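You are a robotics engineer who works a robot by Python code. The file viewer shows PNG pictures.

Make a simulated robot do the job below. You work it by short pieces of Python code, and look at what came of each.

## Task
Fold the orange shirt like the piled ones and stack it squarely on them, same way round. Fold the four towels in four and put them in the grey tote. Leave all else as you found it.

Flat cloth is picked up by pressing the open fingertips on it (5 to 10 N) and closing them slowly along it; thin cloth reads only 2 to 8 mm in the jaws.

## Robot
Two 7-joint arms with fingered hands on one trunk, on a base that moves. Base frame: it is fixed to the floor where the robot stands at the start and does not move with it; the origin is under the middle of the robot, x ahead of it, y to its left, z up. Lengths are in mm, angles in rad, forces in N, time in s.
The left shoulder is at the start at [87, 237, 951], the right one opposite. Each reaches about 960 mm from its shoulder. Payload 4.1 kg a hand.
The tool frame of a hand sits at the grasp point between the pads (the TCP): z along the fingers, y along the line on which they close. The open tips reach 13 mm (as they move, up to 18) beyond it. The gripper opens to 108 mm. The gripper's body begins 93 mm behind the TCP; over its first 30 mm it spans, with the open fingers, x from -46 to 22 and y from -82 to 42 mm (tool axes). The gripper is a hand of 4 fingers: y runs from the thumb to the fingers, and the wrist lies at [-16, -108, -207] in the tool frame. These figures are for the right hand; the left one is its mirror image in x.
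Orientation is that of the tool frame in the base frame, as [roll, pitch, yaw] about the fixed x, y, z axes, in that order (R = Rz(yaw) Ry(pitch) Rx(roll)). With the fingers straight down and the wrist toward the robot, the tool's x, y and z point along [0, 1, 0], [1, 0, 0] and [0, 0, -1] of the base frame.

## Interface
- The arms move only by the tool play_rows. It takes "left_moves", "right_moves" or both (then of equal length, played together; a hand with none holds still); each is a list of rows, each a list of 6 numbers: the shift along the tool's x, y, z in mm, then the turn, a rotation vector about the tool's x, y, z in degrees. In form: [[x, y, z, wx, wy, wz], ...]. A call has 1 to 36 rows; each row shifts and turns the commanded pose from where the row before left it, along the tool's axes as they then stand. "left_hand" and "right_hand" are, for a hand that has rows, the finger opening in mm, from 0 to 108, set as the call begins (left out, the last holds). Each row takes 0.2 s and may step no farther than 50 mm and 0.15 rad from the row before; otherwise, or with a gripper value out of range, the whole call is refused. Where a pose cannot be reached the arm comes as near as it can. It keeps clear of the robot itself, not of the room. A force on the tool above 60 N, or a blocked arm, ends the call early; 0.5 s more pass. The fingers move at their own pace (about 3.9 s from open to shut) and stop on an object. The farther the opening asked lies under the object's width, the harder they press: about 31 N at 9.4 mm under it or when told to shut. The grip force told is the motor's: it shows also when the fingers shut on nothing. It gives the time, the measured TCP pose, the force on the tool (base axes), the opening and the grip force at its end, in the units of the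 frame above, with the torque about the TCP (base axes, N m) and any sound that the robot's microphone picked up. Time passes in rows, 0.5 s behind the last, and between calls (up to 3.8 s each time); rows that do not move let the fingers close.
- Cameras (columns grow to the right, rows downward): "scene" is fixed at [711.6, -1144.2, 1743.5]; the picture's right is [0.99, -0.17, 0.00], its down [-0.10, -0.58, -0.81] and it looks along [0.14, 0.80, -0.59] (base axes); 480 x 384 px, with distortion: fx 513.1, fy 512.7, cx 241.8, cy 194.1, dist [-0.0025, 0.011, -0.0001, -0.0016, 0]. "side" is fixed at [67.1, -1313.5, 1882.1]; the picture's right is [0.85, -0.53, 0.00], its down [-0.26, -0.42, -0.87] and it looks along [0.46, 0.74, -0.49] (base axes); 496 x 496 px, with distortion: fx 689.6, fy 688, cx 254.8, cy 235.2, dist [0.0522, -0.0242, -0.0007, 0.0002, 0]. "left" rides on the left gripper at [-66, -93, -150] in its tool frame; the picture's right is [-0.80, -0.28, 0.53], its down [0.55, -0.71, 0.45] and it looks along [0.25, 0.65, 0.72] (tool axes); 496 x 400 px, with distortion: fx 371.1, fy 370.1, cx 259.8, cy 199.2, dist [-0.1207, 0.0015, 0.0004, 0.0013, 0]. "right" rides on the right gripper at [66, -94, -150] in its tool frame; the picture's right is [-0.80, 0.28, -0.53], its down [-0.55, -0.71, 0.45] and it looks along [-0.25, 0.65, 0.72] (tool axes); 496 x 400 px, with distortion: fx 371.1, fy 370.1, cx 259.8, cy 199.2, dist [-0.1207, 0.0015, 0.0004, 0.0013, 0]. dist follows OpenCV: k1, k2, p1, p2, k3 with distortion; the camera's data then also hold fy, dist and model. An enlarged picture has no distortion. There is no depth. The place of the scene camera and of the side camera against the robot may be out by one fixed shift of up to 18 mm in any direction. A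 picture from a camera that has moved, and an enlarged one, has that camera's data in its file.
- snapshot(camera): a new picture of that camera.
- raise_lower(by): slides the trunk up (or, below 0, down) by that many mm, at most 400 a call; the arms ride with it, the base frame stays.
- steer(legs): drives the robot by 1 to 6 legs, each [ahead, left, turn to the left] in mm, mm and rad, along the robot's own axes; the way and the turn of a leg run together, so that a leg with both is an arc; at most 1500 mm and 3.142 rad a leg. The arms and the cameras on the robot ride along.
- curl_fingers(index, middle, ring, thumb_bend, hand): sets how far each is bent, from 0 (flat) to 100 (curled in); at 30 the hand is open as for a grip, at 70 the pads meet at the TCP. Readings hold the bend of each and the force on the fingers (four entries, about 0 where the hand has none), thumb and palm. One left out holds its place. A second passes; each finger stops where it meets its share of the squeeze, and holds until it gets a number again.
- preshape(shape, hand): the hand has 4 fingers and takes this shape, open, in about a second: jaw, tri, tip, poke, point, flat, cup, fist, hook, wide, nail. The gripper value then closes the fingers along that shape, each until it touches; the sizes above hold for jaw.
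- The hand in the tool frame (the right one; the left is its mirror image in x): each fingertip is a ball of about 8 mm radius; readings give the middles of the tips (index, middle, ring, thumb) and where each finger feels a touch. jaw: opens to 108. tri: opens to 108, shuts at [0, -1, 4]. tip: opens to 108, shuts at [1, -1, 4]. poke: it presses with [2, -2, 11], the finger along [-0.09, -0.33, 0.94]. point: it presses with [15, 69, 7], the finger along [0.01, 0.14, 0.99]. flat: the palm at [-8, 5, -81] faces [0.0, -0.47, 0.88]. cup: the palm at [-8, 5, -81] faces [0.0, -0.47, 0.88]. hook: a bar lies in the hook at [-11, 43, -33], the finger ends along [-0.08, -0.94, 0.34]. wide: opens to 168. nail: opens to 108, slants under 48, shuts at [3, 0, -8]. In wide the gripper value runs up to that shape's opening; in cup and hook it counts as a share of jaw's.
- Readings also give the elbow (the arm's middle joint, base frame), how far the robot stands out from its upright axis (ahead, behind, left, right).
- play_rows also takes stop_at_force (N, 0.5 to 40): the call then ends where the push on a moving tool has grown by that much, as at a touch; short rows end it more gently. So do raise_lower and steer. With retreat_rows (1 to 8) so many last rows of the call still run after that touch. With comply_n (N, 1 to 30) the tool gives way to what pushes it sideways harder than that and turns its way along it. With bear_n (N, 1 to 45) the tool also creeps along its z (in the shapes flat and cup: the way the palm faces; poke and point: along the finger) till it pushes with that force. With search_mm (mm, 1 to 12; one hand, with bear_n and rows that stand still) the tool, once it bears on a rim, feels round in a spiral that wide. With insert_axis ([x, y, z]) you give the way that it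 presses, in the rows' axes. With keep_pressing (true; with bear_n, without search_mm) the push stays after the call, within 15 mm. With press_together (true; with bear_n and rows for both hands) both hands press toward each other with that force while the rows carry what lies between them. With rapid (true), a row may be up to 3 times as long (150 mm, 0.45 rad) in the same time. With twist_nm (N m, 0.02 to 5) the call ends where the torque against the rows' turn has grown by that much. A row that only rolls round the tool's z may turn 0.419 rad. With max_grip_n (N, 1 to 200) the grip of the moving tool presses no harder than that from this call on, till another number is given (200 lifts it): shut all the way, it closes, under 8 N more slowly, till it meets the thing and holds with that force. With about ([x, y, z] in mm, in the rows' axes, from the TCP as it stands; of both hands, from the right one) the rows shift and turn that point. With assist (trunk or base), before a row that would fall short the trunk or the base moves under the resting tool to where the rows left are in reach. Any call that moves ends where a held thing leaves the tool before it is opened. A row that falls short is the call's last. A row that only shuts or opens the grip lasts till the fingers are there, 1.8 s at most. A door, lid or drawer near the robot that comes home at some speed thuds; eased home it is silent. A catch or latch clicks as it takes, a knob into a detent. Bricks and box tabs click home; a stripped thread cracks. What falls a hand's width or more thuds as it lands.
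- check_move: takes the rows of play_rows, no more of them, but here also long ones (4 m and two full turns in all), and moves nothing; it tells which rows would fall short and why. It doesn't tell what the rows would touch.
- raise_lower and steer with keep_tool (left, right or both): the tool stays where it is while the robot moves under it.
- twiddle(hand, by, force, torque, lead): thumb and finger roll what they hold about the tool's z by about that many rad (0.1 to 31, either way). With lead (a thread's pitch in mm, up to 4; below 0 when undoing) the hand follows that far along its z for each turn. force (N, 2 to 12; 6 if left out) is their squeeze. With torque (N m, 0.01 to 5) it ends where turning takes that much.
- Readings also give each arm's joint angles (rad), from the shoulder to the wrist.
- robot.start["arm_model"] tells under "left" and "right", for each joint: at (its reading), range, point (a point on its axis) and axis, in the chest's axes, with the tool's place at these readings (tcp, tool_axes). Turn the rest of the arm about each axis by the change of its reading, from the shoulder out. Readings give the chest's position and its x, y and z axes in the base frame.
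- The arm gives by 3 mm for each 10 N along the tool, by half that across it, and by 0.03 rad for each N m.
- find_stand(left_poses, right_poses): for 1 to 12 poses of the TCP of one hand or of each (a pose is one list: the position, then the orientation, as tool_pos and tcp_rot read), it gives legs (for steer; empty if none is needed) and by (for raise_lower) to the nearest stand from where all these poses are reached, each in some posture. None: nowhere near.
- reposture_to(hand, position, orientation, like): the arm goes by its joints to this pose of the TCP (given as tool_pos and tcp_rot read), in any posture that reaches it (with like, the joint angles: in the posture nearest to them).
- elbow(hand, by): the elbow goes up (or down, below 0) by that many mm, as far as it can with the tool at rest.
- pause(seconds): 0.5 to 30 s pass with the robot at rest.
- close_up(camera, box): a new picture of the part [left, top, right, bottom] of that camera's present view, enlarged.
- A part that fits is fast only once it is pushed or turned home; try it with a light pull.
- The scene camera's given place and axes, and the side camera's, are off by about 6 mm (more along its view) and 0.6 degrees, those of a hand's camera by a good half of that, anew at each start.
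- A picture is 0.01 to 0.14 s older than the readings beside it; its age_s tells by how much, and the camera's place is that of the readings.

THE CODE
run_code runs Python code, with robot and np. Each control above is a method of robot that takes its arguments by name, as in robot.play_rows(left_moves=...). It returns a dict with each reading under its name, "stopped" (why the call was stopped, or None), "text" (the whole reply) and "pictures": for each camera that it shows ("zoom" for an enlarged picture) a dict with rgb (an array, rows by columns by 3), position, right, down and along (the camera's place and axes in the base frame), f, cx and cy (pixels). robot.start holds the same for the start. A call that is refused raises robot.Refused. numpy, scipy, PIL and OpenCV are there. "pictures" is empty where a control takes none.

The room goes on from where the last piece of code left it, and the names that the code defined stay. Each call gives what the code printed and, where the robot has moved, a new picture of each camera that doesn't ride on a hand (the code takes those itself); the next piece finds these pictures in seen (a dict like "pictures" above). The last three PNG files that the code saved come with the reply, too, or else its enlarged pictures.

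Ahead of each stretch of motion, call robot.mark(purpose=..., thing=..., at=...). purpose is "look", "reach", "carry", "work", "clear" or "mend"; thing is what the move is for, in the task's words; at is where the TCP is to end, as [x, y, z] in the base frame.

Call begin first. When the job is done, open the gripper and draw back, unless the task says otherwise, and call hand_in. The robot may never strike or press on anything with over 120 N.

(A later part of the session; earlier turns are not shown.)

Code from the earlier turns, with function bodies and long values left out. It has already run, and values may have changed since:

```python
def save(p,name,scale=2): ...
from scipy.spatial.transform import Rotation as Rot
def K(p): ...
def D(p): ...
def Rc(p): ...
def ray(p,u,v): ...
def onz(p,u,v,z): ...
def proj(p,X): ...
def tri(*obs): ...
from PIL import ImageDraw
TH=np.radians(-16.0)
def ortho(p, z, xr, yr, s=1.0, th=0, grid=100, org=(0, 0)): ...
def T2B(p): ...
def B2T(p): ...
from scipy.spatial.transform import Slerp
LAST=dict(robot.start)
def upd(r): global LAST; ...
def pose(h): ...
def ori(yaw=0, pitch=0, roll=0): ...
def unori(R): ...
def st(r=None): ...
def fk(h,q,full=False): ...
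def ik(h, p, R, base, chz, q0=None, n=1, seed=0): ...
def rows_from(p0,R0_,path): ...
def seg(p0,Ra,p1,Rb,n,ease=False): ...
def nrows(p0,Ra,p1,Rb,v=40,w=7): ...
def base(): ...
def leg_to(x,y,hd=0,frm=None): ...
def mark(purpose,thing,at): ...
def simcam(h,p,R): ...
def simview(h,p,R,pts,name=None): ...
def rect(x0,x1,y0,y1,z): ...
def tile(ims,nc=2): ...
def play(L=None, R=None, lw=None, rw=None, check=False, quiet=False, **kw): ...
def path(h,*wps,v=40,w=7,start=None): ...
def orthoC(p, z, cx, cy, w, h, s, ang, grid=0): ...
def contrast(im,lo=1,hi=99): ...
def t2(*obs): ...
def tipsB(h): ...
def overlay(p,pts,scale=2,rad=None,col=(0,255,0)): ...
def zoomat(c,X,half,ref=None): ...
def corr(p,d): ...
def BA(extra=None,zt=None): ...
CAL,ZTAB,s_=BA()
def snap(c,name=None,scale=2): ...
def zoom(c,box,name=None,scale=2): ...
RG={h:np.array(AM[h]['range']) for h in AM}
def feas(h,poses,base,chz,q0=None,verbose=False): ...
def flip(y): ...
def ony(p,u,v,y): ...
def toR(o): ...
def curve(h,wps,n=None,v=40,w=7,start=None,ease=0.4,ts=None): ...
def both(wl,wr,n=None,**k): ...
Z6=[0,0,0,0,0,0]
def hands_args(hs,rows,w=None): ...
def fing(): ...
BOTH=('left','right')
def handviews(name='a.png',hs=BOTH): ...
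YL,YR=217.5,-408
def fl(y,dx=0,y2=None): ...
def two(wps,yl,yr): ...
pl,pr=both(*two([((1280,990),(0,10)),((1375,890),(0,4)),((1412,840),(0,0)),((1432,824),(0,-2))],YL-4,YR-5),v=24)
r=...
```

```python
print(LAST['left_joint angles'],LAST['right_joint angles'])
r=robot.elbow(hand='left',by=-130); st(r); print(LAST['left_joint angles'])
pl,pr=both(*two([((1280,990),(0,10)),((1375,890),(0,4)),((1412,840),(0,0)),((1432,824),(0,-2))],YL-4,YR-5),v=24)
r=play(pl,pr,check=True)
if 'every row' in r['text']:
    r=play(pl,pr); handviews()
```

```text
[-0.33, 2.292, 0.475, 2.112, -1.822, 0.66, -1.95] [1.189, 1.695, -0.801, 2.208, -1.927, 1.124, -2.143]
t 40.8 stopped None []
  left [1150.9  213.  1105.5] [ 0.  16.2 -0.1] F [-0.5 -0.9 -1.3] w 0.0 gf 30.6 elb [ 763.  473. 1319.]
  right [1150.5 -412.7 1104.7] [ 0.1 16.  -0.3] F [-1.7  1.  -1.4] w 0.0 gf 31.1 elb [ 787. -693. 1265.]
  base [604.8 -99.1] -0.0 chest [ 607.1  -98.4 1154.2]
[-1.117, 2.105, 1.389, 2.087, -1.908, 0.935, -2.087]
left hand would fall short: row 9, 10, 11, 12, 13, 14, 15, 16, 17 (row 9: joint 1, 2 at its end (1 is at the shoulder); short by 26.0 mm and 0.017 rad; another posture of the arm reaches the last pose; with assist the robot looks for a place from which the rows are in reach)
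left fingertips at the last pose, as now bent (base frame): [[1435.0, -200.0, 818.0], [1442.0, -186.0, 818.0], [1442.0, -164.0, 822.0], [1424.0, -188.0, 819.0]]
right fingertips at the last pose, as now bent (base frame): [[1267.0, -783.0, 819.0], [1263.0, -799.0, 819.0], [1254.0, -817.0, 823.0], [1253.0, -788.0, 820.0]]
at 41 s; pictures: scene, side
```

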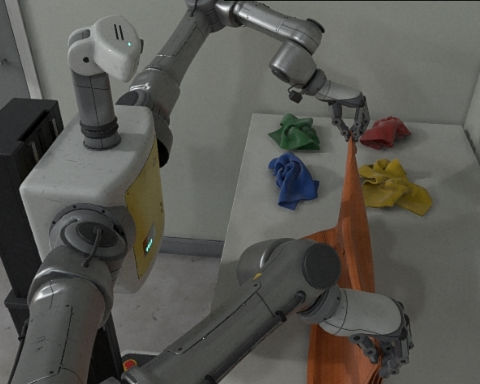

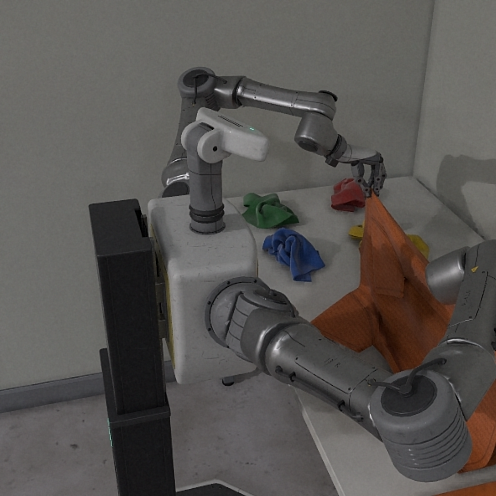

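```python
qL=LAST['left_joint angles']
lay=[((1150,213,1105),(0,16)),((1215,213,1047),(0,13)),((1280,213,990),(0,10)),((1330,213,940),(0,7)),((1375,213,890),(0,4)),((1412,213,840),(0,0)),((1432,213,824),(0,-2))]
for bx in (605,680,720,760):
    for chz in (1154,1080,1020):
        print(bx,chz,feas('left',lay,(bx,-99,0),chz,qL)[:2])
for by in (-99,-30,30):
    print(by,feas('left',lay,(700,by,0),1100,qL)[:2])
for yaw in (-40,-20,20):
    print('yaw',yaw,feas('left',[(p,(yaw,o[1])) for p,o in lay],(700,-99,0),1154,qL)[:2])
for pit in (15,30):
    print('pit',pit,feas('left',[(p,(0,pit)) for p,o in lay],(700,-99,0),1100,qL)[:2])
```

```text
605 1154 ([0, 0, 2, 63, 125, 183, 209], [0.03, 0.03, 0.03, 0.03, 0.03, 0.03, 0.03])
605 1080 ([0, 0, 0, 31, 88, 143, 168], [0.11, 0.03, 0.03, 0.03, 0.03, 0.03, 0.03])
605 1020 ([0, 0, 0, 14, 65, 116, 140], [0.18, 0.05, 0.03, 0.03, 0.03, 0.03, 0.03])
680 1154 ([0, 0, 0, 13, 74, 132, 158], [0.07, 0.03, 0.03, 0.03, 0.03, 0.03, 0.03])
680 1080 ([0, 0, 0, 0, 34, 89, 113], [0.16, 0.03, 0.03, 0.03, 0.03, 0.03, 0.03])
680 1020 ([0, 0, 0, 0, 11, 61, 84], [0.23, 0.1, 0.03, 0.03, 0.03, 0.03, 0.03])
720 1154 ([0, 0, 0, 0, 48, 106, 131], [0.09, 0.03, 0.03, 0.03, 0.03, 0.03, 0.03])
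720 1080 ([0, 0, 0, 0, 8, 61, 86], [0.19, 0.05, 0.03, 0.03, 0.03, 0.03, 0.03])
720 1020 ([0, 0, 0, 0, 0, 33, 56], [0.26, 0.13, 0.03, 0.03, 0.03, 0.03, 0.03])
760 1154 ([1, 0, 0, 0, 25, 82, 106], [0.03, 0.03, 0.03, 0.03, 0.03, 0.03, 0.03])
760 1080 ([0, 0, 0, 0, 0, 36, 59], [0.16, 0.07, 0.03, 0.03, 0.03, 0.03, 0.03])
760 1020 ([0, 0, 0, 0, 0, 7, 29], [0.28, 0.15, 0.03, 0.03, 0.03, 0.03, 0.03])
-99 ([0, 0, 0, 0, 30, 86, 111], [0.15, 0.03, 0.03, 0.03, 0.03, 0.03, 0.03])
-30 ([0, 0, 0, 9, 58, 111, 134], [0.21, 0.07, 0.03, 0.03, 0.03, 0.03, 0.03])
30 ([0, 0, 4, 41, 88, 137, 160], [0.22, 0.12, 0.03, 0.03, 0.03, 0.03, 0.03])
yaw -40 ([30, 36, 36, 39, 44, 51, 57], [0.03, 0.03, 0.03, 0.03, 0.03, 0.03, 0.03])
yaw -20 ([0, 0, 0, 4, 58, 118, 144], [0.03, 0.03, 0.03, 0.03, 0.03, 0.03, 0.03])
yaw 20 ([0, 0, 0, 21, 73, 127, 150], [0.14, 0.03, 0.03, 0.03, 0.03, 0.03, 0.03])
pit 15 ([0, 0, 0, 0, 22, 76, 100], [0.15, 0.03, 0.03, 0.03, 0.03, 0.03, 0.03])
pit 30 ([0, 0, 0, 0, 27, 80, 103], [0.08, 0.03, 0.03, 0.03, 0.03, 0.03, 0.03])
at 41 s; pictures: none, as the robot has not moved
```

```python
def selfmotion(h,p,R,b,chz,q0,step=0.05,n=150):
    Rb=Rot.from_euler('z',b[2],degrees=True); pc=Rb.inv().apply(np.array(p,float)-[b[0],b[1],chz]); Rcst=(Rb.inv()*R).as_matrix()
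    def e(q):
        P_,A=fk(h,q); return np.r_[P_-pc,200*Rot.from_matrix(A@Rcst.T).as_rotvec()]
    def J(q):
        e0=e(q); return np.array([(e(q+1e-5*np.eye(7)[i])-e0)/1e-5 for i in range(7)]).T,e0
    out=[]
    for sg in(1,-1):
        q=np.array(q0,float); d0=None; br=[]
        for i in range(n):
            for _ in range(3):
                Jq,e0=J(q); q=q-np.linalg.pinv(Jq)@e0
            if (q<RG[h][:,0]-.01).any() or (q>RG[h][:,1]+.01).any(): break
            br.append(q.copy()); d=np.linalg.svd(Jq)[2][-1]
            d=d*(np.sign(d@d0) if d0 is not None else sg*np.sign(d[0])); d0=d; q=q+step*d
        out=out[::-1]+br if sg==-1 else br
    return np.array(out)
def devi(h,qa,qb):
    P0,A0=fk(h,qa); dd=[fk(h,qa+(qb-qa)*t) for t in np.linspace(0,1,11)]
    d=np.array([x[0]-P0 for x in dd]); i=np.argmax(np.linalg.norm(d,axis=1)); return d[i].round(),round(max(np.degrees(Rot.from_matrix(x[1]@A0.T).magnitude()) for x in dd))
p,R=pose('left')
for b in [(605,-99,0),(690,-99,0),(690,-180,0)]:
    e,qa=ik('left',p,R,b,1154,qL)
    A_=selfmotion('left',p,R,b,1154,qa,0.1); e,qg=ik('left',p,R,b,1154,[1.2,1.2,-0.8,2.1,-1.9,1.1,-2.1]); B_=selfmotion('left',p,R,b,1154,qg,0.1)
    print(b,'A',A_[0].round(2),A_[-1].round(2),'\n   B',B_[0].round(2),B_[-1].round(2))
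    best=sorted([(np.linalg.norm(devi('left',x,y)[0]),i,j) for i,x in list(enumerate(A_))[::4] for j,y in list(enumerate(B_))[::4]])[:2]
    for s,i,j in best: print('   ',A_[i].round(2),B_[j].round(2),devi('left',A_[i],B_[j]))
    best=sorted([(np.linalg.norm(devi('left',qa,y)[0]),j) for j,y in list(enumerate(B_))[::2]])[:2]
    for s,j in best: print('   from now',qa.round(2),B_[j].round(2),devi('left',qa,B_[j]))
```

```text
(605, -99, 0) A [-0.2   2.57  0.18  2.1  -1.82  0.37 -1.78] [-1.12  2.11  1.38  2.07 -1.9   0.92 -2.09] 
   B [ 2.66  1.57 -2.55  2.18 -1.98  0.73 -1.9 ] [ 0.69  0.79  0.31  2.22 -2.34  2.   -2.74]
    [-0.49  2.23  0.65  2.09 -1.84  0.73 -2.  ] [ 1.16  1.67 -0.77  2.19 -1.94  1.13 -2.15] (array([-16.,  84.,  18.]), 11)
    [-0.49  2.23  0.65  2.09 -1.84  0.73 -2.  ] [ 0.98  1.62 -0.55  2.18 -1.95  1.2  -2.19] (array([-17.,  84.,  19.]), 11)
   from now [-1.12  2.11  1.38  2.07 -1.9   0.92 -2.09] [ 2.66  1.57 -2.55  2.18 -1.98  0.73 -1.9 ] (array([-6., 91.,  3.]), 15)
   from now [-1.12  2.11  1.38  2.07 -1.9   0.92 -2.09] [ 2.55  1.62 -2.4   2.19 -1.97  0.79 -1.94] (array([-4., 92., -3.]), 14)
(690, -99, 0) A [ 0.15  2.55 -0.07  2.36 -1.88  0.4  -1.7 ] [-1.15  1.93  1.5   2.31 -1.89  1.03 -2.06] 
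   B [ 2.87  1.9  -2.57  2.41 -1.95  1.02 -2.03] [ 0.6   0.99  0.38  2.41 -2.07  2.   -2.49]
    [ 0.21  2.06  0.12  2.36 -1.82  0.89 -1.99] [ 0.49  1.83 -0.04  2.38 -1.84  1.13 -2.08] (array([-0.,  4.,  1.]), 1)
    [-0.01  1.96  0.39  2.35 -1.83  1.   -2.04] [ 0.74  1.89 -0.32  2.39 -1.83  1.07 -2.06] (array([-0.,  5.,  0.]), 1)
   from now [-1.07  1.93  1.44  2.31 -1.88  1.03 -2.06] [ 0.74  1.89 -0.32  2.39 -1.83  1.07 -2.06] (array([-2.,  9., -4.]), 1)
   from now [-1.07  1.93  1.44  2.31 -1.88  1.03 -2.06] [ 0.81  1.89 -0.4   2.4  -1.84  1.06 -2.05] (array([-2.,  9., -5.]), 1)
(690, -180, 0) A [ 0.43  0.94  0.66  2.28 -2.06  1.97 -2.81] [-1.12  1.74  1.38  2.19 -1.77  0.9  -2.41] 
   B [ 0.43  0.94  0.66  2.28 -2.06  1.97 -2.8 ] [-1.12  1.74  1.39  2.19 -1.77  0.9  -2.41]
    [ 0.43  0.94  0.66  2.28 -2.06  1.97 -2.81] [ 0.43  0.94  0.66  2.28 -2.06  1.97 -2.8 ] (array([0., 0., 0.]), 0)
    [ 0.28  1.14  0.59  2.26 -1.95  1.72 -2.67] [ 0.28  1.15  0.59  2.26 -1.95  1.72 -2.67] (array([-0.,  0.,  0.]), 0)
   from now [-1.12  1.74  1.38  2.19 -1.77  0.9  -2.41] [-0.97  1.73  1.26  2.2  -1.76  0.93 -2.42] (array([-0.,  0.,  0.]), 0)
   from now [-1.12  1.74  1.38  2.19 -1.77  0.9  -2.41] [-1.12  1.74  1.39  2.19 -1.77  0.9  -2.41] (array([-0.,  0.,  0.]), 0)
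at 41 s; pictures: none, as the robot has not moved
```

```python
mark('mend','left arm posture, orange shirt held',pose('left')[0])
r=robot.steer(legs=[leg_to(690,-105,0)],keep_tool='both'); st(r); qL=np.array(LAST['left_joint angles']); print(qL,LAST['right_joint angles'])
p,R=pose('left'); b=base(); chz=LAST['chest position'][2]
e,qg=ik('left',p,R,b,chz,[1.0,1.6,-0.6,2.3,-1.9,1.1,-2.1]); B_=selfmotion('left',p,R,b,chz,qg,0.1)
for y in B_[::3]: print(y.round(2),devi('left',qL,y))
```

```text
t 44.0 stopped None []
  left [1150.6  214.2 1105.5] [ 0.1 16.2 -0.1] F [-0.9  0.8 -0.9] w 0.0 gf 30.8 elb [ 782.  492. 1296.]
  right [1150.3 -412.1 1105.2] [ 0.2 16.  -0.3] F [-1.3  0.4 -1. ] w 0.0 gf 31.2 elb [ 798. -699. 1298.]
  base [ 686.6 -103. ] 0.5 chest [ 691.4 -103.6 1154.2]
[-1.018  1.911  1.391  2.32  -1.869  1.037 -2.077] [1.168, 1.904, -0.745, 2.431, -1.843, 1.075, -2.035]
[ 2.84  1.88 -2.55  2.39 -1.95  1.   -2.04] (array([ 26.,  19., -13.]), 2)
[ 2.64  1.89 -2.33  2.4  -1.94  1.01 -2.05] (array([ 23.,  19., -14.]), 2)
[ 2.43  1.9  -2.12  2.41 -1.93  1.02 -2.05] (array([ 22.,  17., -12.]), 2)
[ 2.23  1.9  -1.9   2.41 -1.92  1.02 -2.05] (array([ 19.,  15., -12.]), 2)
[ 2.02  1.9  -1.68  2.41 -1.91  1.03 -2.05] (array([ 16.,  13., -13.]), 2)
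[ 1.82  1.9  -1.46  2.41 -1.89  1.03 -2.06] (array([ 13.,  11., -13.]), 2)
[ 1.61  1.9  -1.24  2.41 -1.88  1.03 -2.06] (array([ 11.,   9., -12.]), 1)
[ 1.4   1.9  -1.03  2.41 -1.87  1.04 -2.06] (array([  9.,   7., -11.]), 1)
[ 1.2   1.9  -0.81  2.4  -1.85  1.04 -2.06] (array([  7.,   6., -10.]), 1)
[ 0.99  1.89 -0.59  2.39 -1.84  1.05 -2.07] (array([ 8.,  4., -8.]), 1)
[ 0.85  1.88 -0.45  2.38 -1.84  1.06 -2.07] (array([10., -3., -3.]), 1)
[ 0.65  1.86 -0.23  2.37 -1.84  1.08 -2.08] (array([10., -3., -3.]), 1)
[ 0.49  1.78 -0.02  2.36 -1.85  1.16 -2.12] (array([ 1., 17., -1.]), 2)
[ 0.46  1.61  0.1   2.36 -1.88  1.35 -2.19] (array([-4., 38.,  4.]), 6)
[ 0.49  1.42  0.19  2.37 -1.92  1.54 -2.27] (array([-11.,  62.,   7.]), 9)
[ 0.53  1.23  0.26  2.38 -1.97  1.73 -2.36] (array([-18.,  86.,   9.]), 13)
[ 0.58  1.06  0.34  2.39 -2.04  1.92 -2.46] (array([-27., 109.,  11.]), 16)
at 44 s; pictures: scene, side
```

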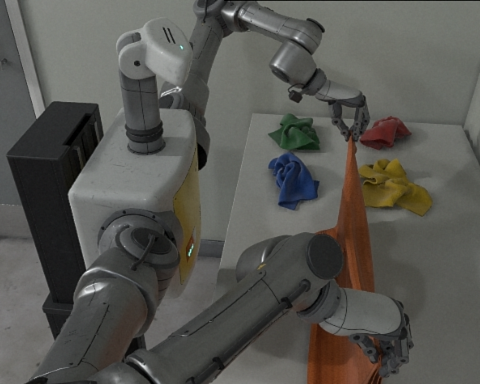

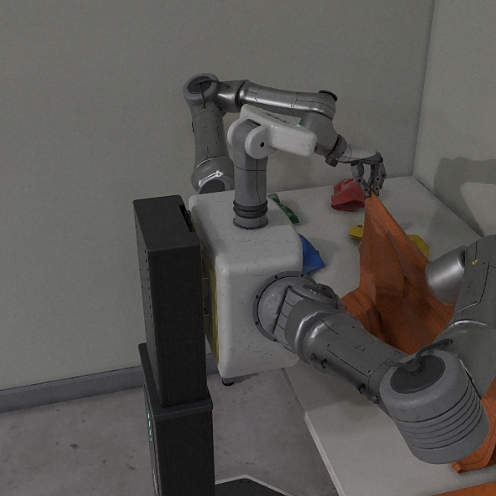

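```python
r=robot.reposture_to(hand='left',position=LAST['left_tool_pos'],orientation=LAST['left_tcp_rot'],like=[0.99,1.89,-0.59,2.39,-1.84,1.05,-2.07]); st(r); print(LAST['left_joint angles'])
pl,pr=both(*two([((1280,990),(0,10)),((1375,890),(0,4)),((1412,840),(0,0)),((1432,824),(0,-4))],YL-4,YR-5),v=24)
r=play(pl,pr,check=True)
```

```text
t 48.6 stopped None []
  left [1151.   214.  1105.3] [ 0.2 15.9 -0.2] F [-0.9 -1.  -0.2] w 0.0 gf 31.0 elb [ 784.  491. 1295.]
  right [1150.3 -412.1 1104.9] [ 0.2 15.9 -0.3] F [-1.2 -0.  -1.1] w 0.0 gf 31.5 elb [ 798. -699. 1297.]
  base [ 686.6 -103. ] 0.5 chest [ 691.6 -103.5 1153.6]
[-0.703, 1.913, 1.091, 2.321, -1.843, 1.04, -2.08]
every row is in reach
left fingertips at the last pose, as now bent (base frame): [[1437.0, -200.0, 820.0], [1444.0, -186.0, 820.0], [1445.0, -164.0, 825.0], [1426.0, -188.0, 822.0]]
right fingertips at the last pose, as now bent (base frame): [[1268.0, -782.0, 819.0], [1264.0, -799.0, 819.0], [1255.0, -817.0, 824.0], [1254.0, -788.0, 821.0]]
at 49 s; pictures: scene, side
```

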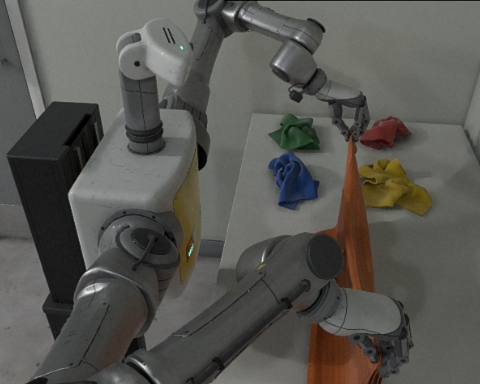

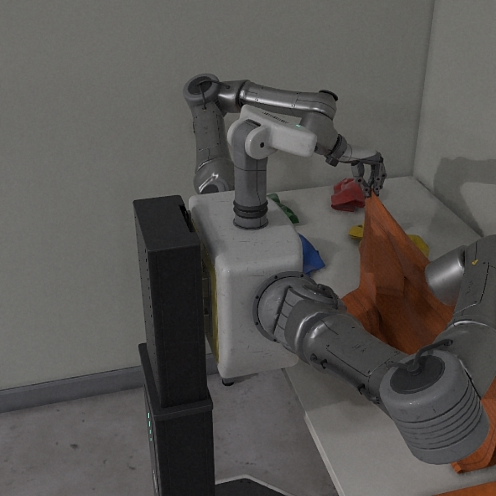

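```python
mark('work','orange shirt: turn face down, first side folded',[1432,-100,824])
r=play(pl,pr); print(LAST['left_joint angles'],LAST['right_joint angles']); handviews()
```

```text
t 54.3 stopped None []
  left [1433.7  213.5  825.4] [-0.3 -3.8 -0.1] F [0.1 0.2 0.6] w 0.0 gf 31.1 elb [1039.  385. 1041.]
  right [1432.  -412.7  824.5] [ 0.3 -4.1  0.1] F [-1.7 -0.4  1. ] w 0.0 gf 31.0 elb [1053. -600. 1098.]
  base [ 686.6 -103. ] 0.5 chest [ 695.  -103.6 1153.1]
[0.876, 0.916, -0.689, 1.279, -2.178, 1.114, -2.721] [1.049, 1.012, -1.052, 1.278, -2.007, 0.958, -2.59]
at 54 s; pictures: scene, side, a.png
```

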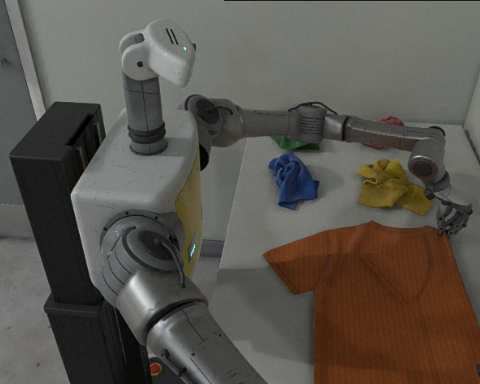

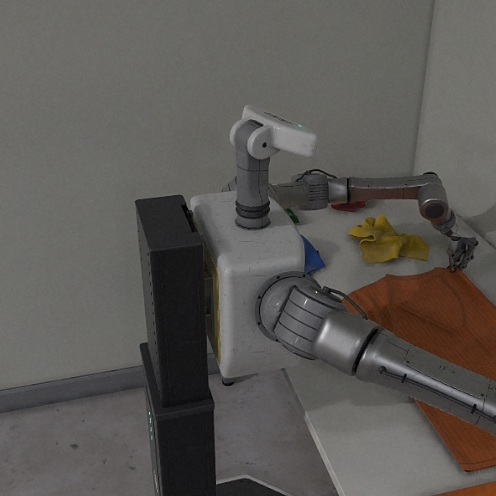

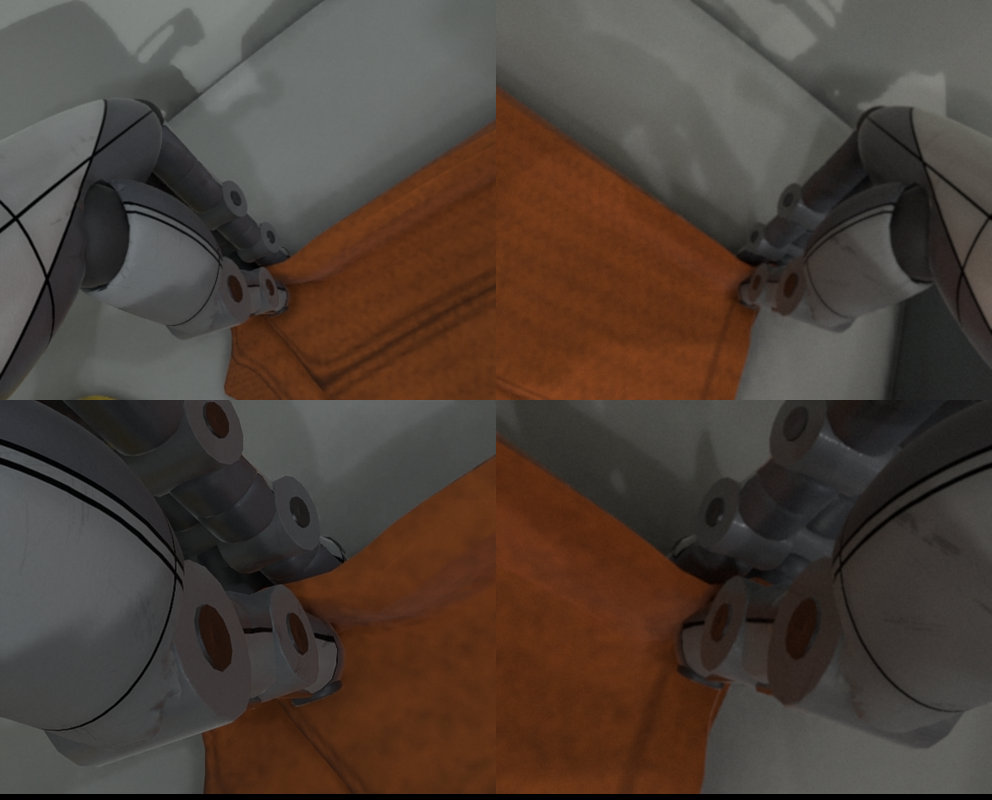

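```python
def still(h,n): return [pose(h)]*n
mark('clear','orange shirt',[1330,-100,1010])
pl,pr=both(*two([((1440,828),(0,-4)),((1450,850),(0,-3)),((1430,920),(0,0)),((1320,1020),(0,0))],213,-413),n=11,ts=[0,.15,.32,.55,1])
r=play(still('left',2)+pl,still('right',2)+pr,lw=45,rw=45)
def top(cams,xr,yr,z=803,s=1.0,name='a.png',grid=50,nc=2):
    ims=[ortho(snap(c) if isinstance(c,str) else c,z,xr,yr,s,TH,grid) for c in cams]; tile(ims,nc).save(name)
top(['scene','side','left','right'],(850,1550),(-520,380),s=0.8,grid=100)
zoom('scene',[240,190,480,384],'b.png')
```

```text
t 58.1 stopped None []
  left [1319.1  212.4 1020.4] [0.3 0.  0. ] F [ 0.9  1.  -0.2] w 46.2 gf 0.0 elb [ 983.  456. 1137.]
  right [1319.5 -412.5 1020.2] [-0.4  0.4 -0.2] F [-1.5 -1.2 -0.7] w 44.0 gf 0.1 elb [ 977. -667. 1209.]
  base [ 686.6 -103. ] 0.5 chest [ 692.7 -103.6 1155.4]
at 58 s; pictures: scene, side, a.png, b.png
```

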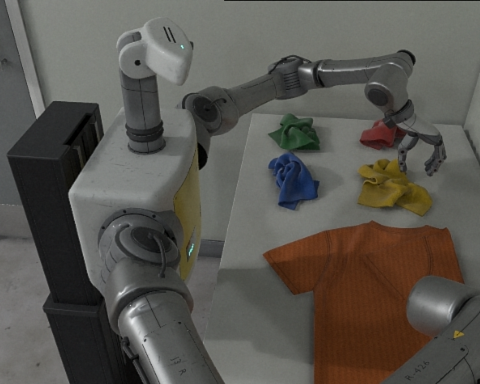

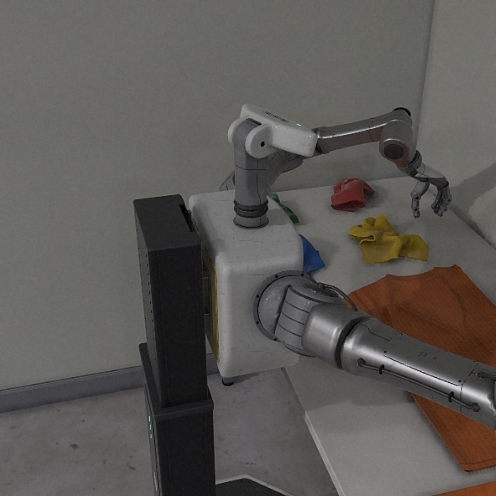

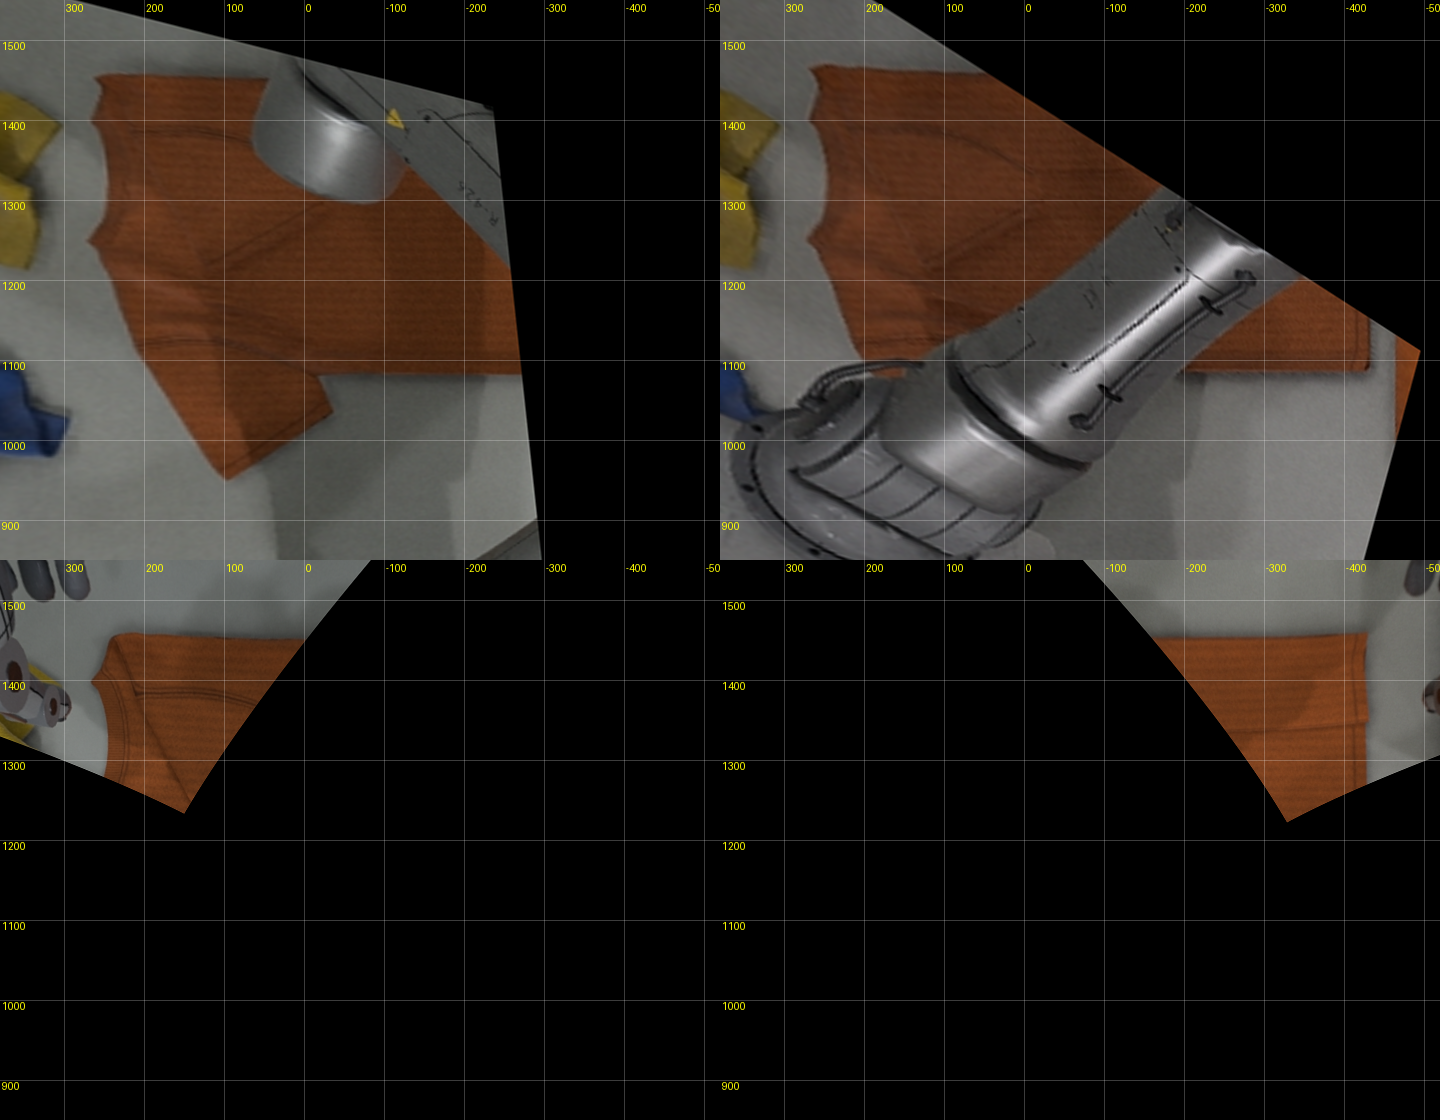

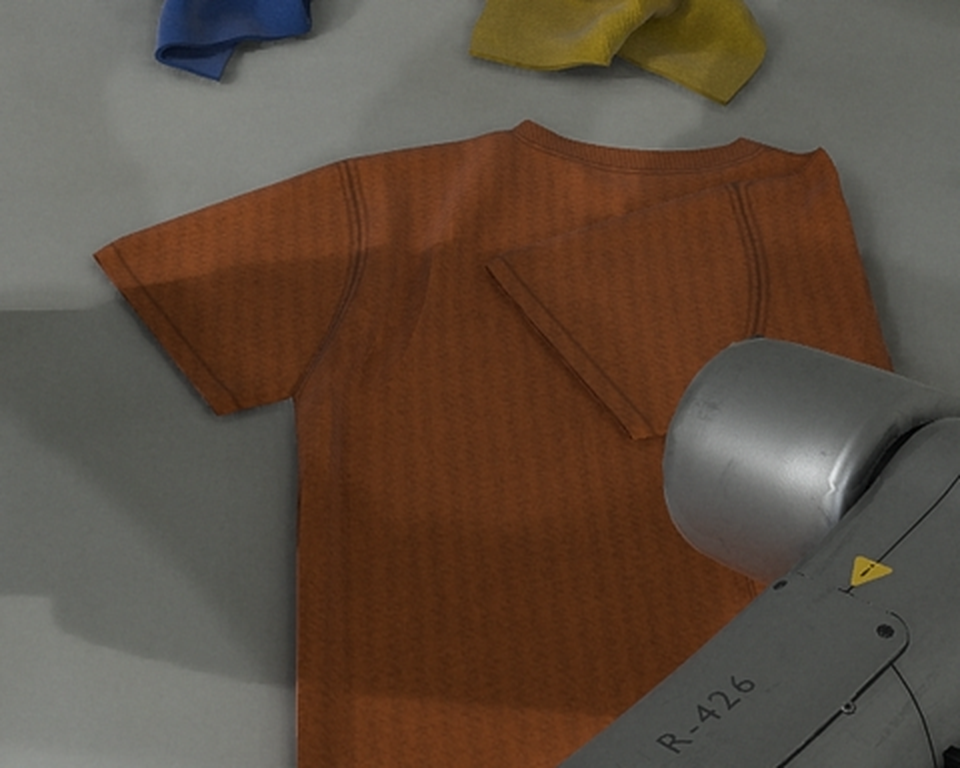

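```python
qL=LAST['left_joint angles'];qR=LAST['right_joint angles']
sl=[((1200,150,980),(0,0)),((1050,100,900),(0,0)),((978,97,815),(0,0)),((1040,97,930),(0,0)),((1184,97,980),(0,0)),((1320,97,930),(0,0)),((1370,97,822),(0,0))]
sr=[((1200,-412,950),(0,0)),((1113,-412,815),(0,0)),((1184,-412,865),(0,0)),((1235,-412,822),(0,0))]
for bx in (520,550,580):
  for by in (-103,-150,-200):
    e,m,Q=feas('left',sl,(bx,by,0),1154,qL); e2,m2,Q2=feas('right',sr,(bx,by,0),1154,qR)
    print(bx,by,e,m,Q[2].round(2),max(e2),min(m2))
q=zoom('scene',[250,210,350,300]); a=ortho(q,803,(930,1260),(-80,290),2,TH,50)
q=zoom('side',[420,420,496,496]); b=ortho(q,803,(1030,1200),(-480,-300),3,TH,50)
tile([a,b]).save('a.png')
```

```text
520 -103 [0, 0, 0, 0, 0, 0, 0] [0.55, 0.32, 0.16, 0.29, 0.48, 0.39, 0.22] [ 0.59  1.05 -0.75  2.36 -2.54  1.52 -1.95] 0 0.54
520 -150 [0, 0, 0, 0, 0, 0, 0] [0.46, 0.34, 0.17, 0.3, 0.55, 0.31, 0.12] [ 0.5   1.18 -0.67  2.34 -2.49  1.38 -2.01] 0 0.53
520 -200 [0, 0, 0, 0, 0, 0, 0] [0.35, 0.38, 0.21, 0.34, 0.49, 0.22, 0.03] [ 0.38  1.32 -0.58  2.3  -2.42  1.21 -2.08] 0 0.48
550 -103 [0, 0, 0, 0, 0, 0, 0] [0.56, 0.23, 0.07, 0.2, 0.44, 0.46, 0.33] [ 0.56  1.06 -0.76  2.44 -2.57  1.57 -1.9 ] 0 0.53
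550 -150 [0, 0, 0, 0, 0, 0, 0] [0.52, 0.25, 0.09, 0.21, 0.52, 0.39, 0.25] [ 0.45  1.2  -0.66  2.43 -2.51  1.41 -1.97] 0 0.5
550 -200 [0, 0, 0, 0, 0, 0, 0] [0.41, 0.29, 0.13, 0.25, 0.54, 0.31, 0.15] [ 0.32  1.36 -0.56  2.38 -2.45  1.22 -2.03] 0 0.45
580 -103 [0, 0, 10, 0, 0, 0, 0] [0.54, 0.14, 0.03, 0.1, 0.32, 0.49, 0.38] [ 0.42  1.   -0.6   2.48 -2.57  1.64 -2.01] 0 0.44
580 -150 [0, 0, 5, 0, 0, 0, 0] [0.57, 0.16, 0.03, 0.12, 0.26, 0.3, 0.19] [ 0.12  0.96 -0.25  2.48 -2.54  1.57 -2.28] 0 0.4
580 -200 [0, 0, 0, 0, 0, 0, 0] [0.46, 0.2, 0.05, 0.16, 0.58, 0.38, 0.25] [ 0.24  1.39 -0.52  2.46 -2.48  1.23 -1.98] 0 0.39
at 58 s; pictures: a.png
```

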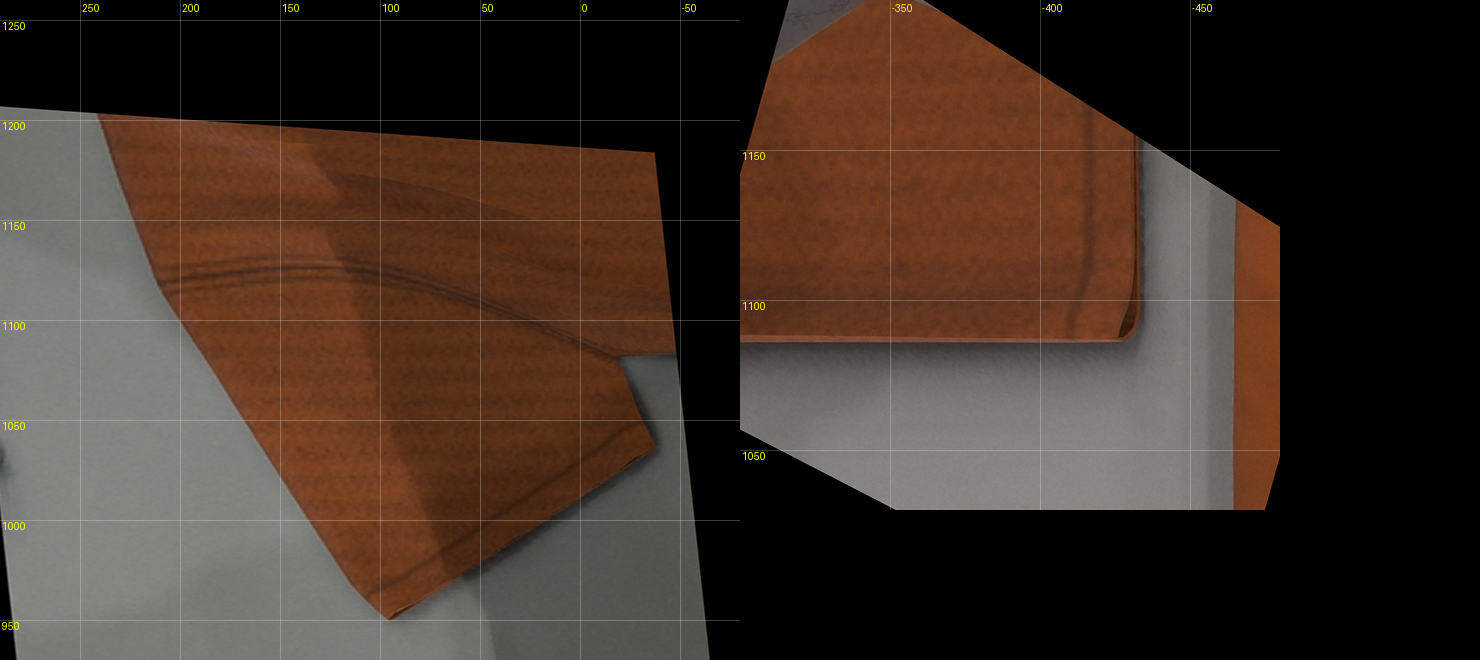

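```python
mark('reach','orange shirt: near sleeve and hem corner',[981,97,815])
r=robot.steer(legs=[leg_to(550,-130,0)]); st(r)
pl,pr=both([((1010,100,900),(0,0)),((981,98,830),(0,0))],[((1120,-412,900),(0,0)),((1111,-410,832),(0,0))])
r=play(pl,pr,check=True)
if 'every row' in r['text']:
    r=play(pl,pr,lw=40,rw=40); handviews()
```

```text
t 59.8 stopped None []
  left [1185.6  179.3 1021.3] [-0.3  0.   0.4] F [-1.   0.7 -0.4] w 46.2 gf 0.1 elb [ 854.  426. 1138.]
  right [1180.  -445.3 1020.9] [-0.9  0.3 -0.1] F [-1.4 -1.3 -1.8] w 44.0 gf 0.1 elb [ 835. -696. 1209.]
  base [ 553.6 -131.5] -0.7 chest [ 556.7 -130.2 1155.5]
every row is in reach
left fingertips at the last pose, as now bent (base frame): [[997.0, -192.0, 825.0], [1002.0, -175.0, 825.0], [1008.0, -158.0, 829.0], [942.0, -165.0, 826.0]]
right fingertips at the last pose, as now bent (base frame): [[987.0, -700.0, 827.0], [983.0, -718.0, 827.0], [978.0, -736.0, 831.0], [925.0, -695.0, 828.0]]
t 61.9 stopped None []
  left [982.   97.9 829.7] [-0.3 -0.2 -0.1] F [0.4 0.5 0.7] w 42.2 gf 0.1 elb [ 792.  440. 1045.]
  right [1111.9 -410.4  831. ] [ 0.1 -0.3 -0.3] F [-1.3  0.1  1.3] w 40.0 gf 0.0 elb [ 831. -698. 1127.]
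  base [ 553.9 -131.4] -0.7 chest [ 557.5 -130.1 1155.6]
at 62 s; pictures: scene, side, a.png
```

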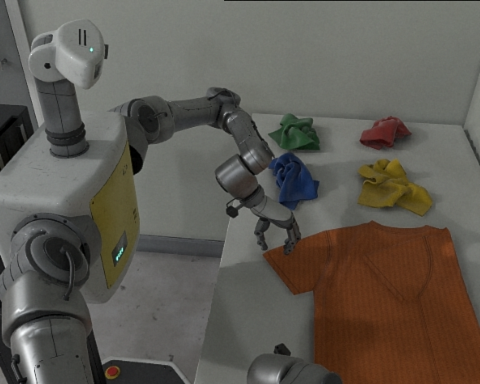

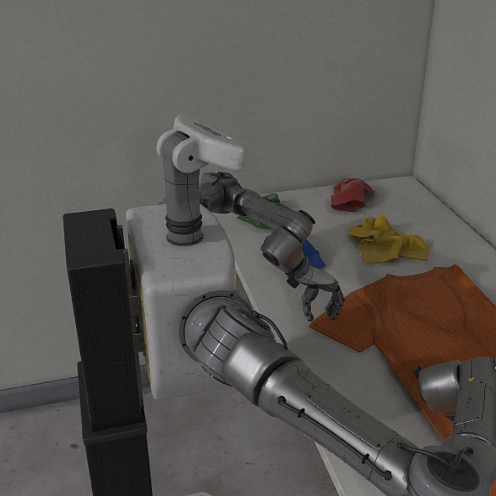

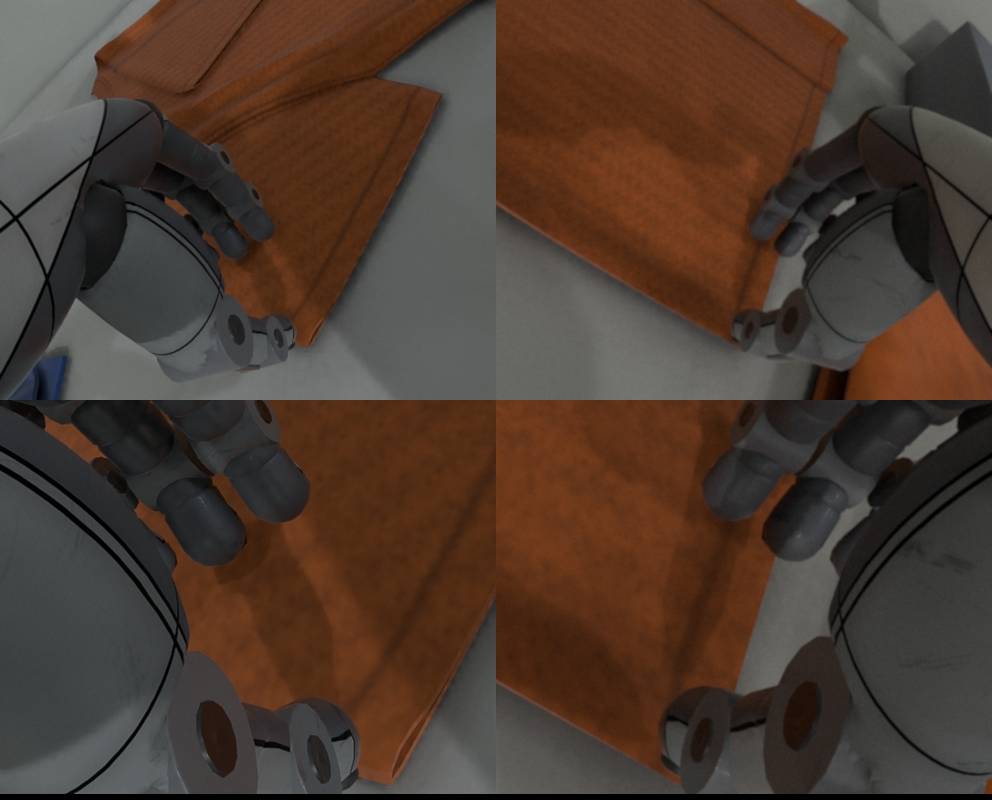

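```python
def tipsT(h): return B2T(tipsB(h))
def topc(c,cx,cy,w=120,s=4,z=803,marks=(),grid=10,p=None):
    p=p or snap(c); im=ortho(p,z,(cx-w/2,cx+w/2),(cy-w/2,cy+w/2),s,TH,grid); d=ImageDraw.Draw(im)
    for m in marks:
        u=(cy+w/2-m[1])*s;v=(cx+w/2-m[0])*s; d.ellipse([u-8*s,v-8*s,u+8*s,v+8*s],outline=(0,255,0))
    return im
tile([topc('left',980,90,marks=tipsT('left'),grid=20),topc('right',1110,-400,marks=tipsT('right'),z=806,grid=20)]).save('a.png')
```

```text
at 62 s; pictures: a.png
```

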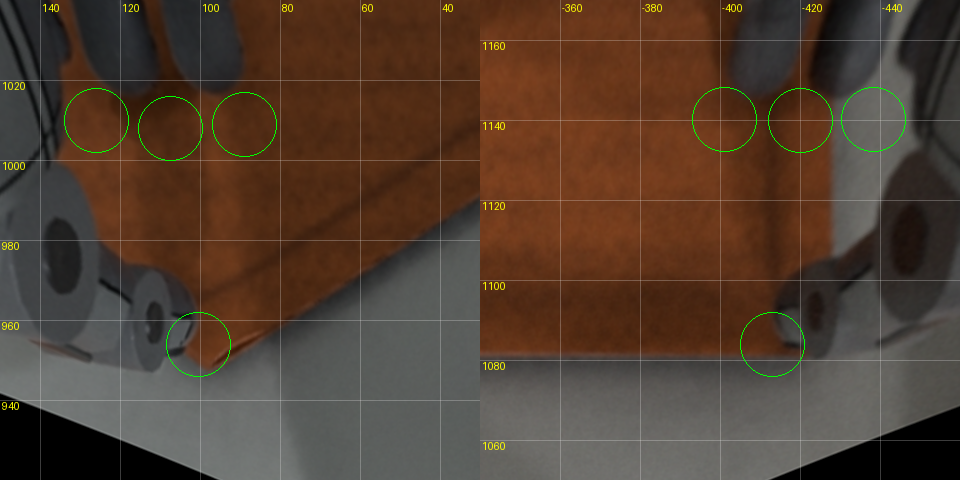

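```python
def press(hs,dz,side=None,n=5,f=7):
    a={}
    for h in hs:
        s=(side or {}).get(h,(0,0)); d=dz[h] if isinstance(dz,dict) else dz
        a[h+'_moves']=[[s[0],s[1],d*.65,0,0,0],[0,0,d*.35,0,0,0]]+[Z6]*n
    r=robot.play_rows(**a,bear_n=f); st(r); return r
def shut(hs,w0,dy=0,f=7):
    n=int(np.ceil(w0/5.5)); a={}
    for h in hs:
        d=dy[h] if isinstance(dy,dict) else dy
        a[h+'_moves']=[[0,d/n,0,0,0,0]]*n+[Z6]; a[h+'_hand']=0
    r=robot.play_rows(**a,bear_n=f); st(r); return r
press(BOTH,11,{'right':(3,0),'left':(-1,0)})
shut(BOTH,42,12); fing(); handviews()
```

```text
t 63.8 stopped None []
  left [983.   96.4 813.7] [-0.2  0.2 -0.2] F [ 1.  -0.   7.6] w 32.2 gf 0.6 elb [ 789.  438. 1034.]
  right [1112.2 -406.9  816.7] [ 0.1 -0.2 -0.3] F [-2.3  0.5  0.8] w 40.0 gf 0.1 elb [ 834. -695. 1117.]
  base [ 553.9 -131.4] -0.7 chest [ 557.2 -130.4 1155.6]
t 66.1 stopped None []
  left [993.8  95.9 813.9] [-0.3  0.1 -0.3] F [-1.3 -1.9  9.2] w 5.9 gf 31.2 elb [ 793.  437. 1035.]
  right [1123.6 -406.5  814.2] [ 0.1 -0.3 -0.2] F [-2.6  0.6  6.8] w 0.0 gf 30.4 elb [ 840. -691. 1114.]
  base [ 553.8 -131.4] -0.7 chest [ 556.  -130.4 1155.6]
  left ff [0.1, 0.1, 0.0, 0.1, 0.0, 0.0] tips [[-6.7, 13.3, 4.0], [10.7, 7.4, 2.4], [26.5, 5.0, -0.1], [-2.8, 0.2, -1.3]]
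  right ff [0.1, 0.0, 0.0, 0.1, 0.1, 0.1] tips [[9.0, -0.2, 4.0], [-12.8, 1.8, 3.8], [-27.2, 1.0, 0.6], [-0.4, -12.1, 3.4]]
at 66 s; pictures: scene, side, a.png
```

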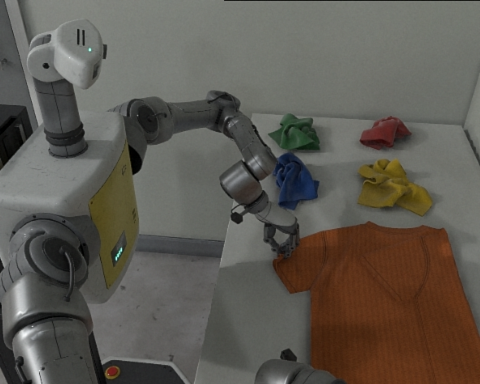

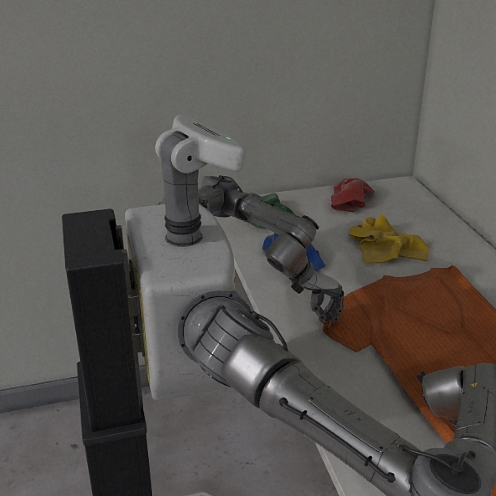

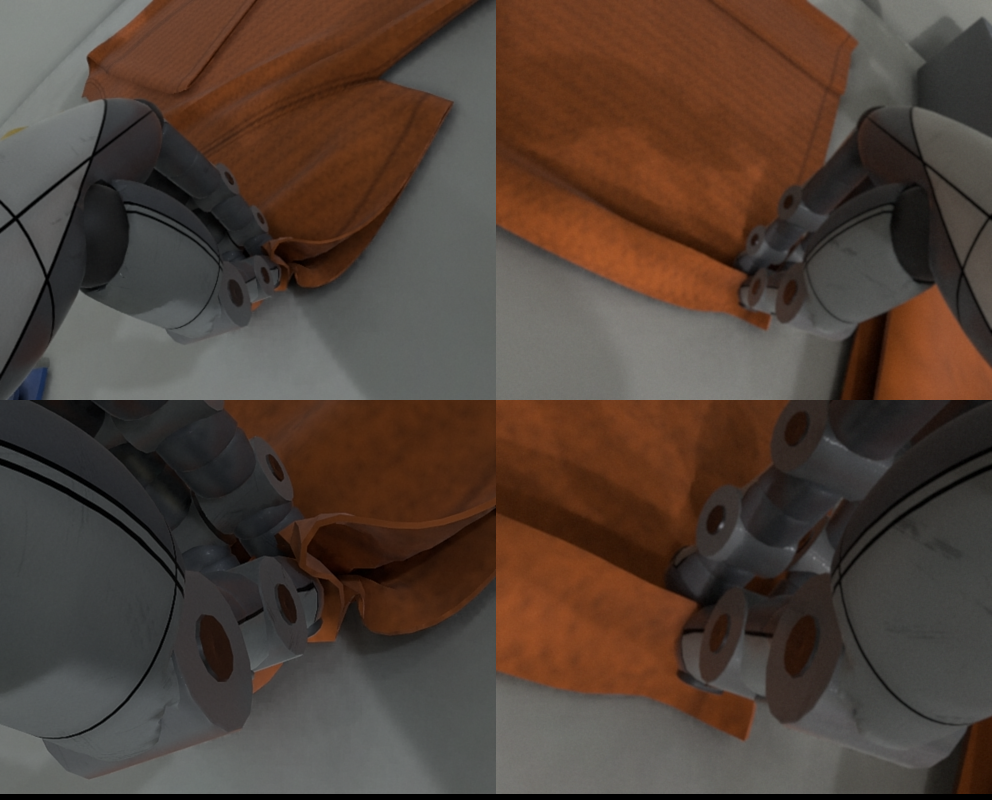

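```python
a=ortho(zoom('scene',[250,200,480,384]),803,(930,1500),(-300,300),1.2,TH,50)
b=ortho(snap('right'),803,(1050,1500),(-480,-200),1.5,TH,50)
tile([a,b]).save('a.png')
```

```text
at 66 s; pictures: a.png
```

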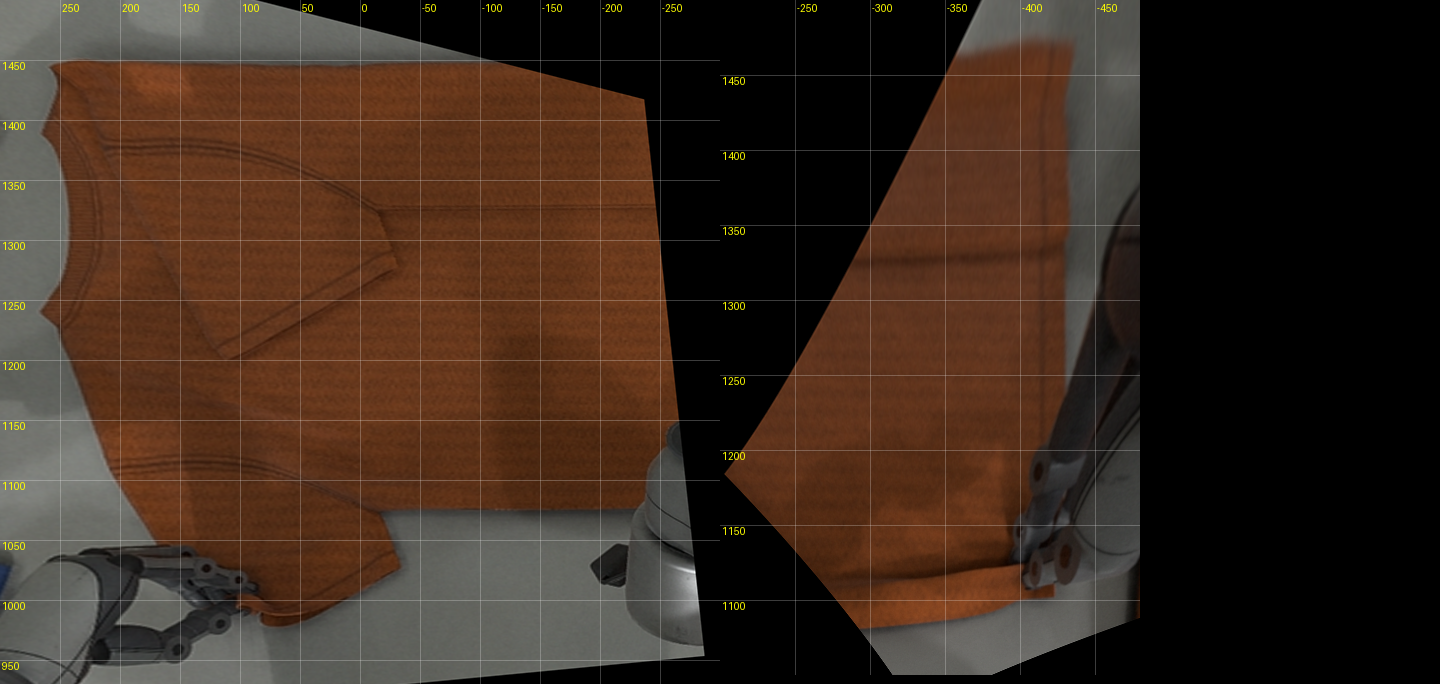

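```python
def arc(h,end,H,n,o_end=None,ease=0.3,start=None,pw=1.0):
    p,R=start or pose(h); end=np.array(end,float); Q=R if o_end is None else toR(o_end); sl=Slerp([0,1],Rot.concatenate([R,Q])); out=[]
    for i in range(1,n+1):
        u=i/n; u=min(1,(1-ease)*u+ease*(0.5-0.5*np.cos(np.pi*u))); s=0.5-0.5*np.cos(np.pi*u)
        q=p+(end-p)*s; q[2]+=H*max(np.sin(np.pi*u),0)**pw; out.append((q,sl(s)))
    return out
pl=arc('left',(1338,97,829),150,20,(0,0)); pr=arc('right',(1226,-407,825),50,20,(0,0))
r=play(pl,pr,check=True)
if 'every row' in r['text']:
    mark('work','orange shirt: second side fold',pl[-1][0])
    r=play(pl,pr); handviews(); zoom('scene',[240,190,480,384],'b.png')
```

```text
every row is in reach
left fingertips at the last pose, as now bent (base frame): [[1323.0, -282.0, 821.0], [1323.0, -264.0, 822.0], [1325.0, -248.0, 825.0], [1312.0, -276.0, 826.0]]
right fingertips at the last pose, as now bent (base frame): [[1069.0, -721.0, 819.0], [1063.0, -743.0, 819.0], [1057.0, -756.0, 823.0], [1056.0, -725.0, 820.0]]
t 71.6 stopped None []
  left [1338.3   99.6  824.9] [ 0.2 -0.1  0.1] F [-0.5  0.7  1. ] w 4.8 gf 31.4 elb [ 949.  301. 1037.]
  right [1226.5 -407.3  822.8] [0.  0.4 0.3] F [-1.3  0.3  1.4] w 0.0 gf 31.1 elb [ 885. -656. 1105.]
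  base [ 553.8 -131.4] -0.7 chest [ 559.2 -130.4 1155.2]
at 72 s; pictures: scene, side, a.png, b.png
```

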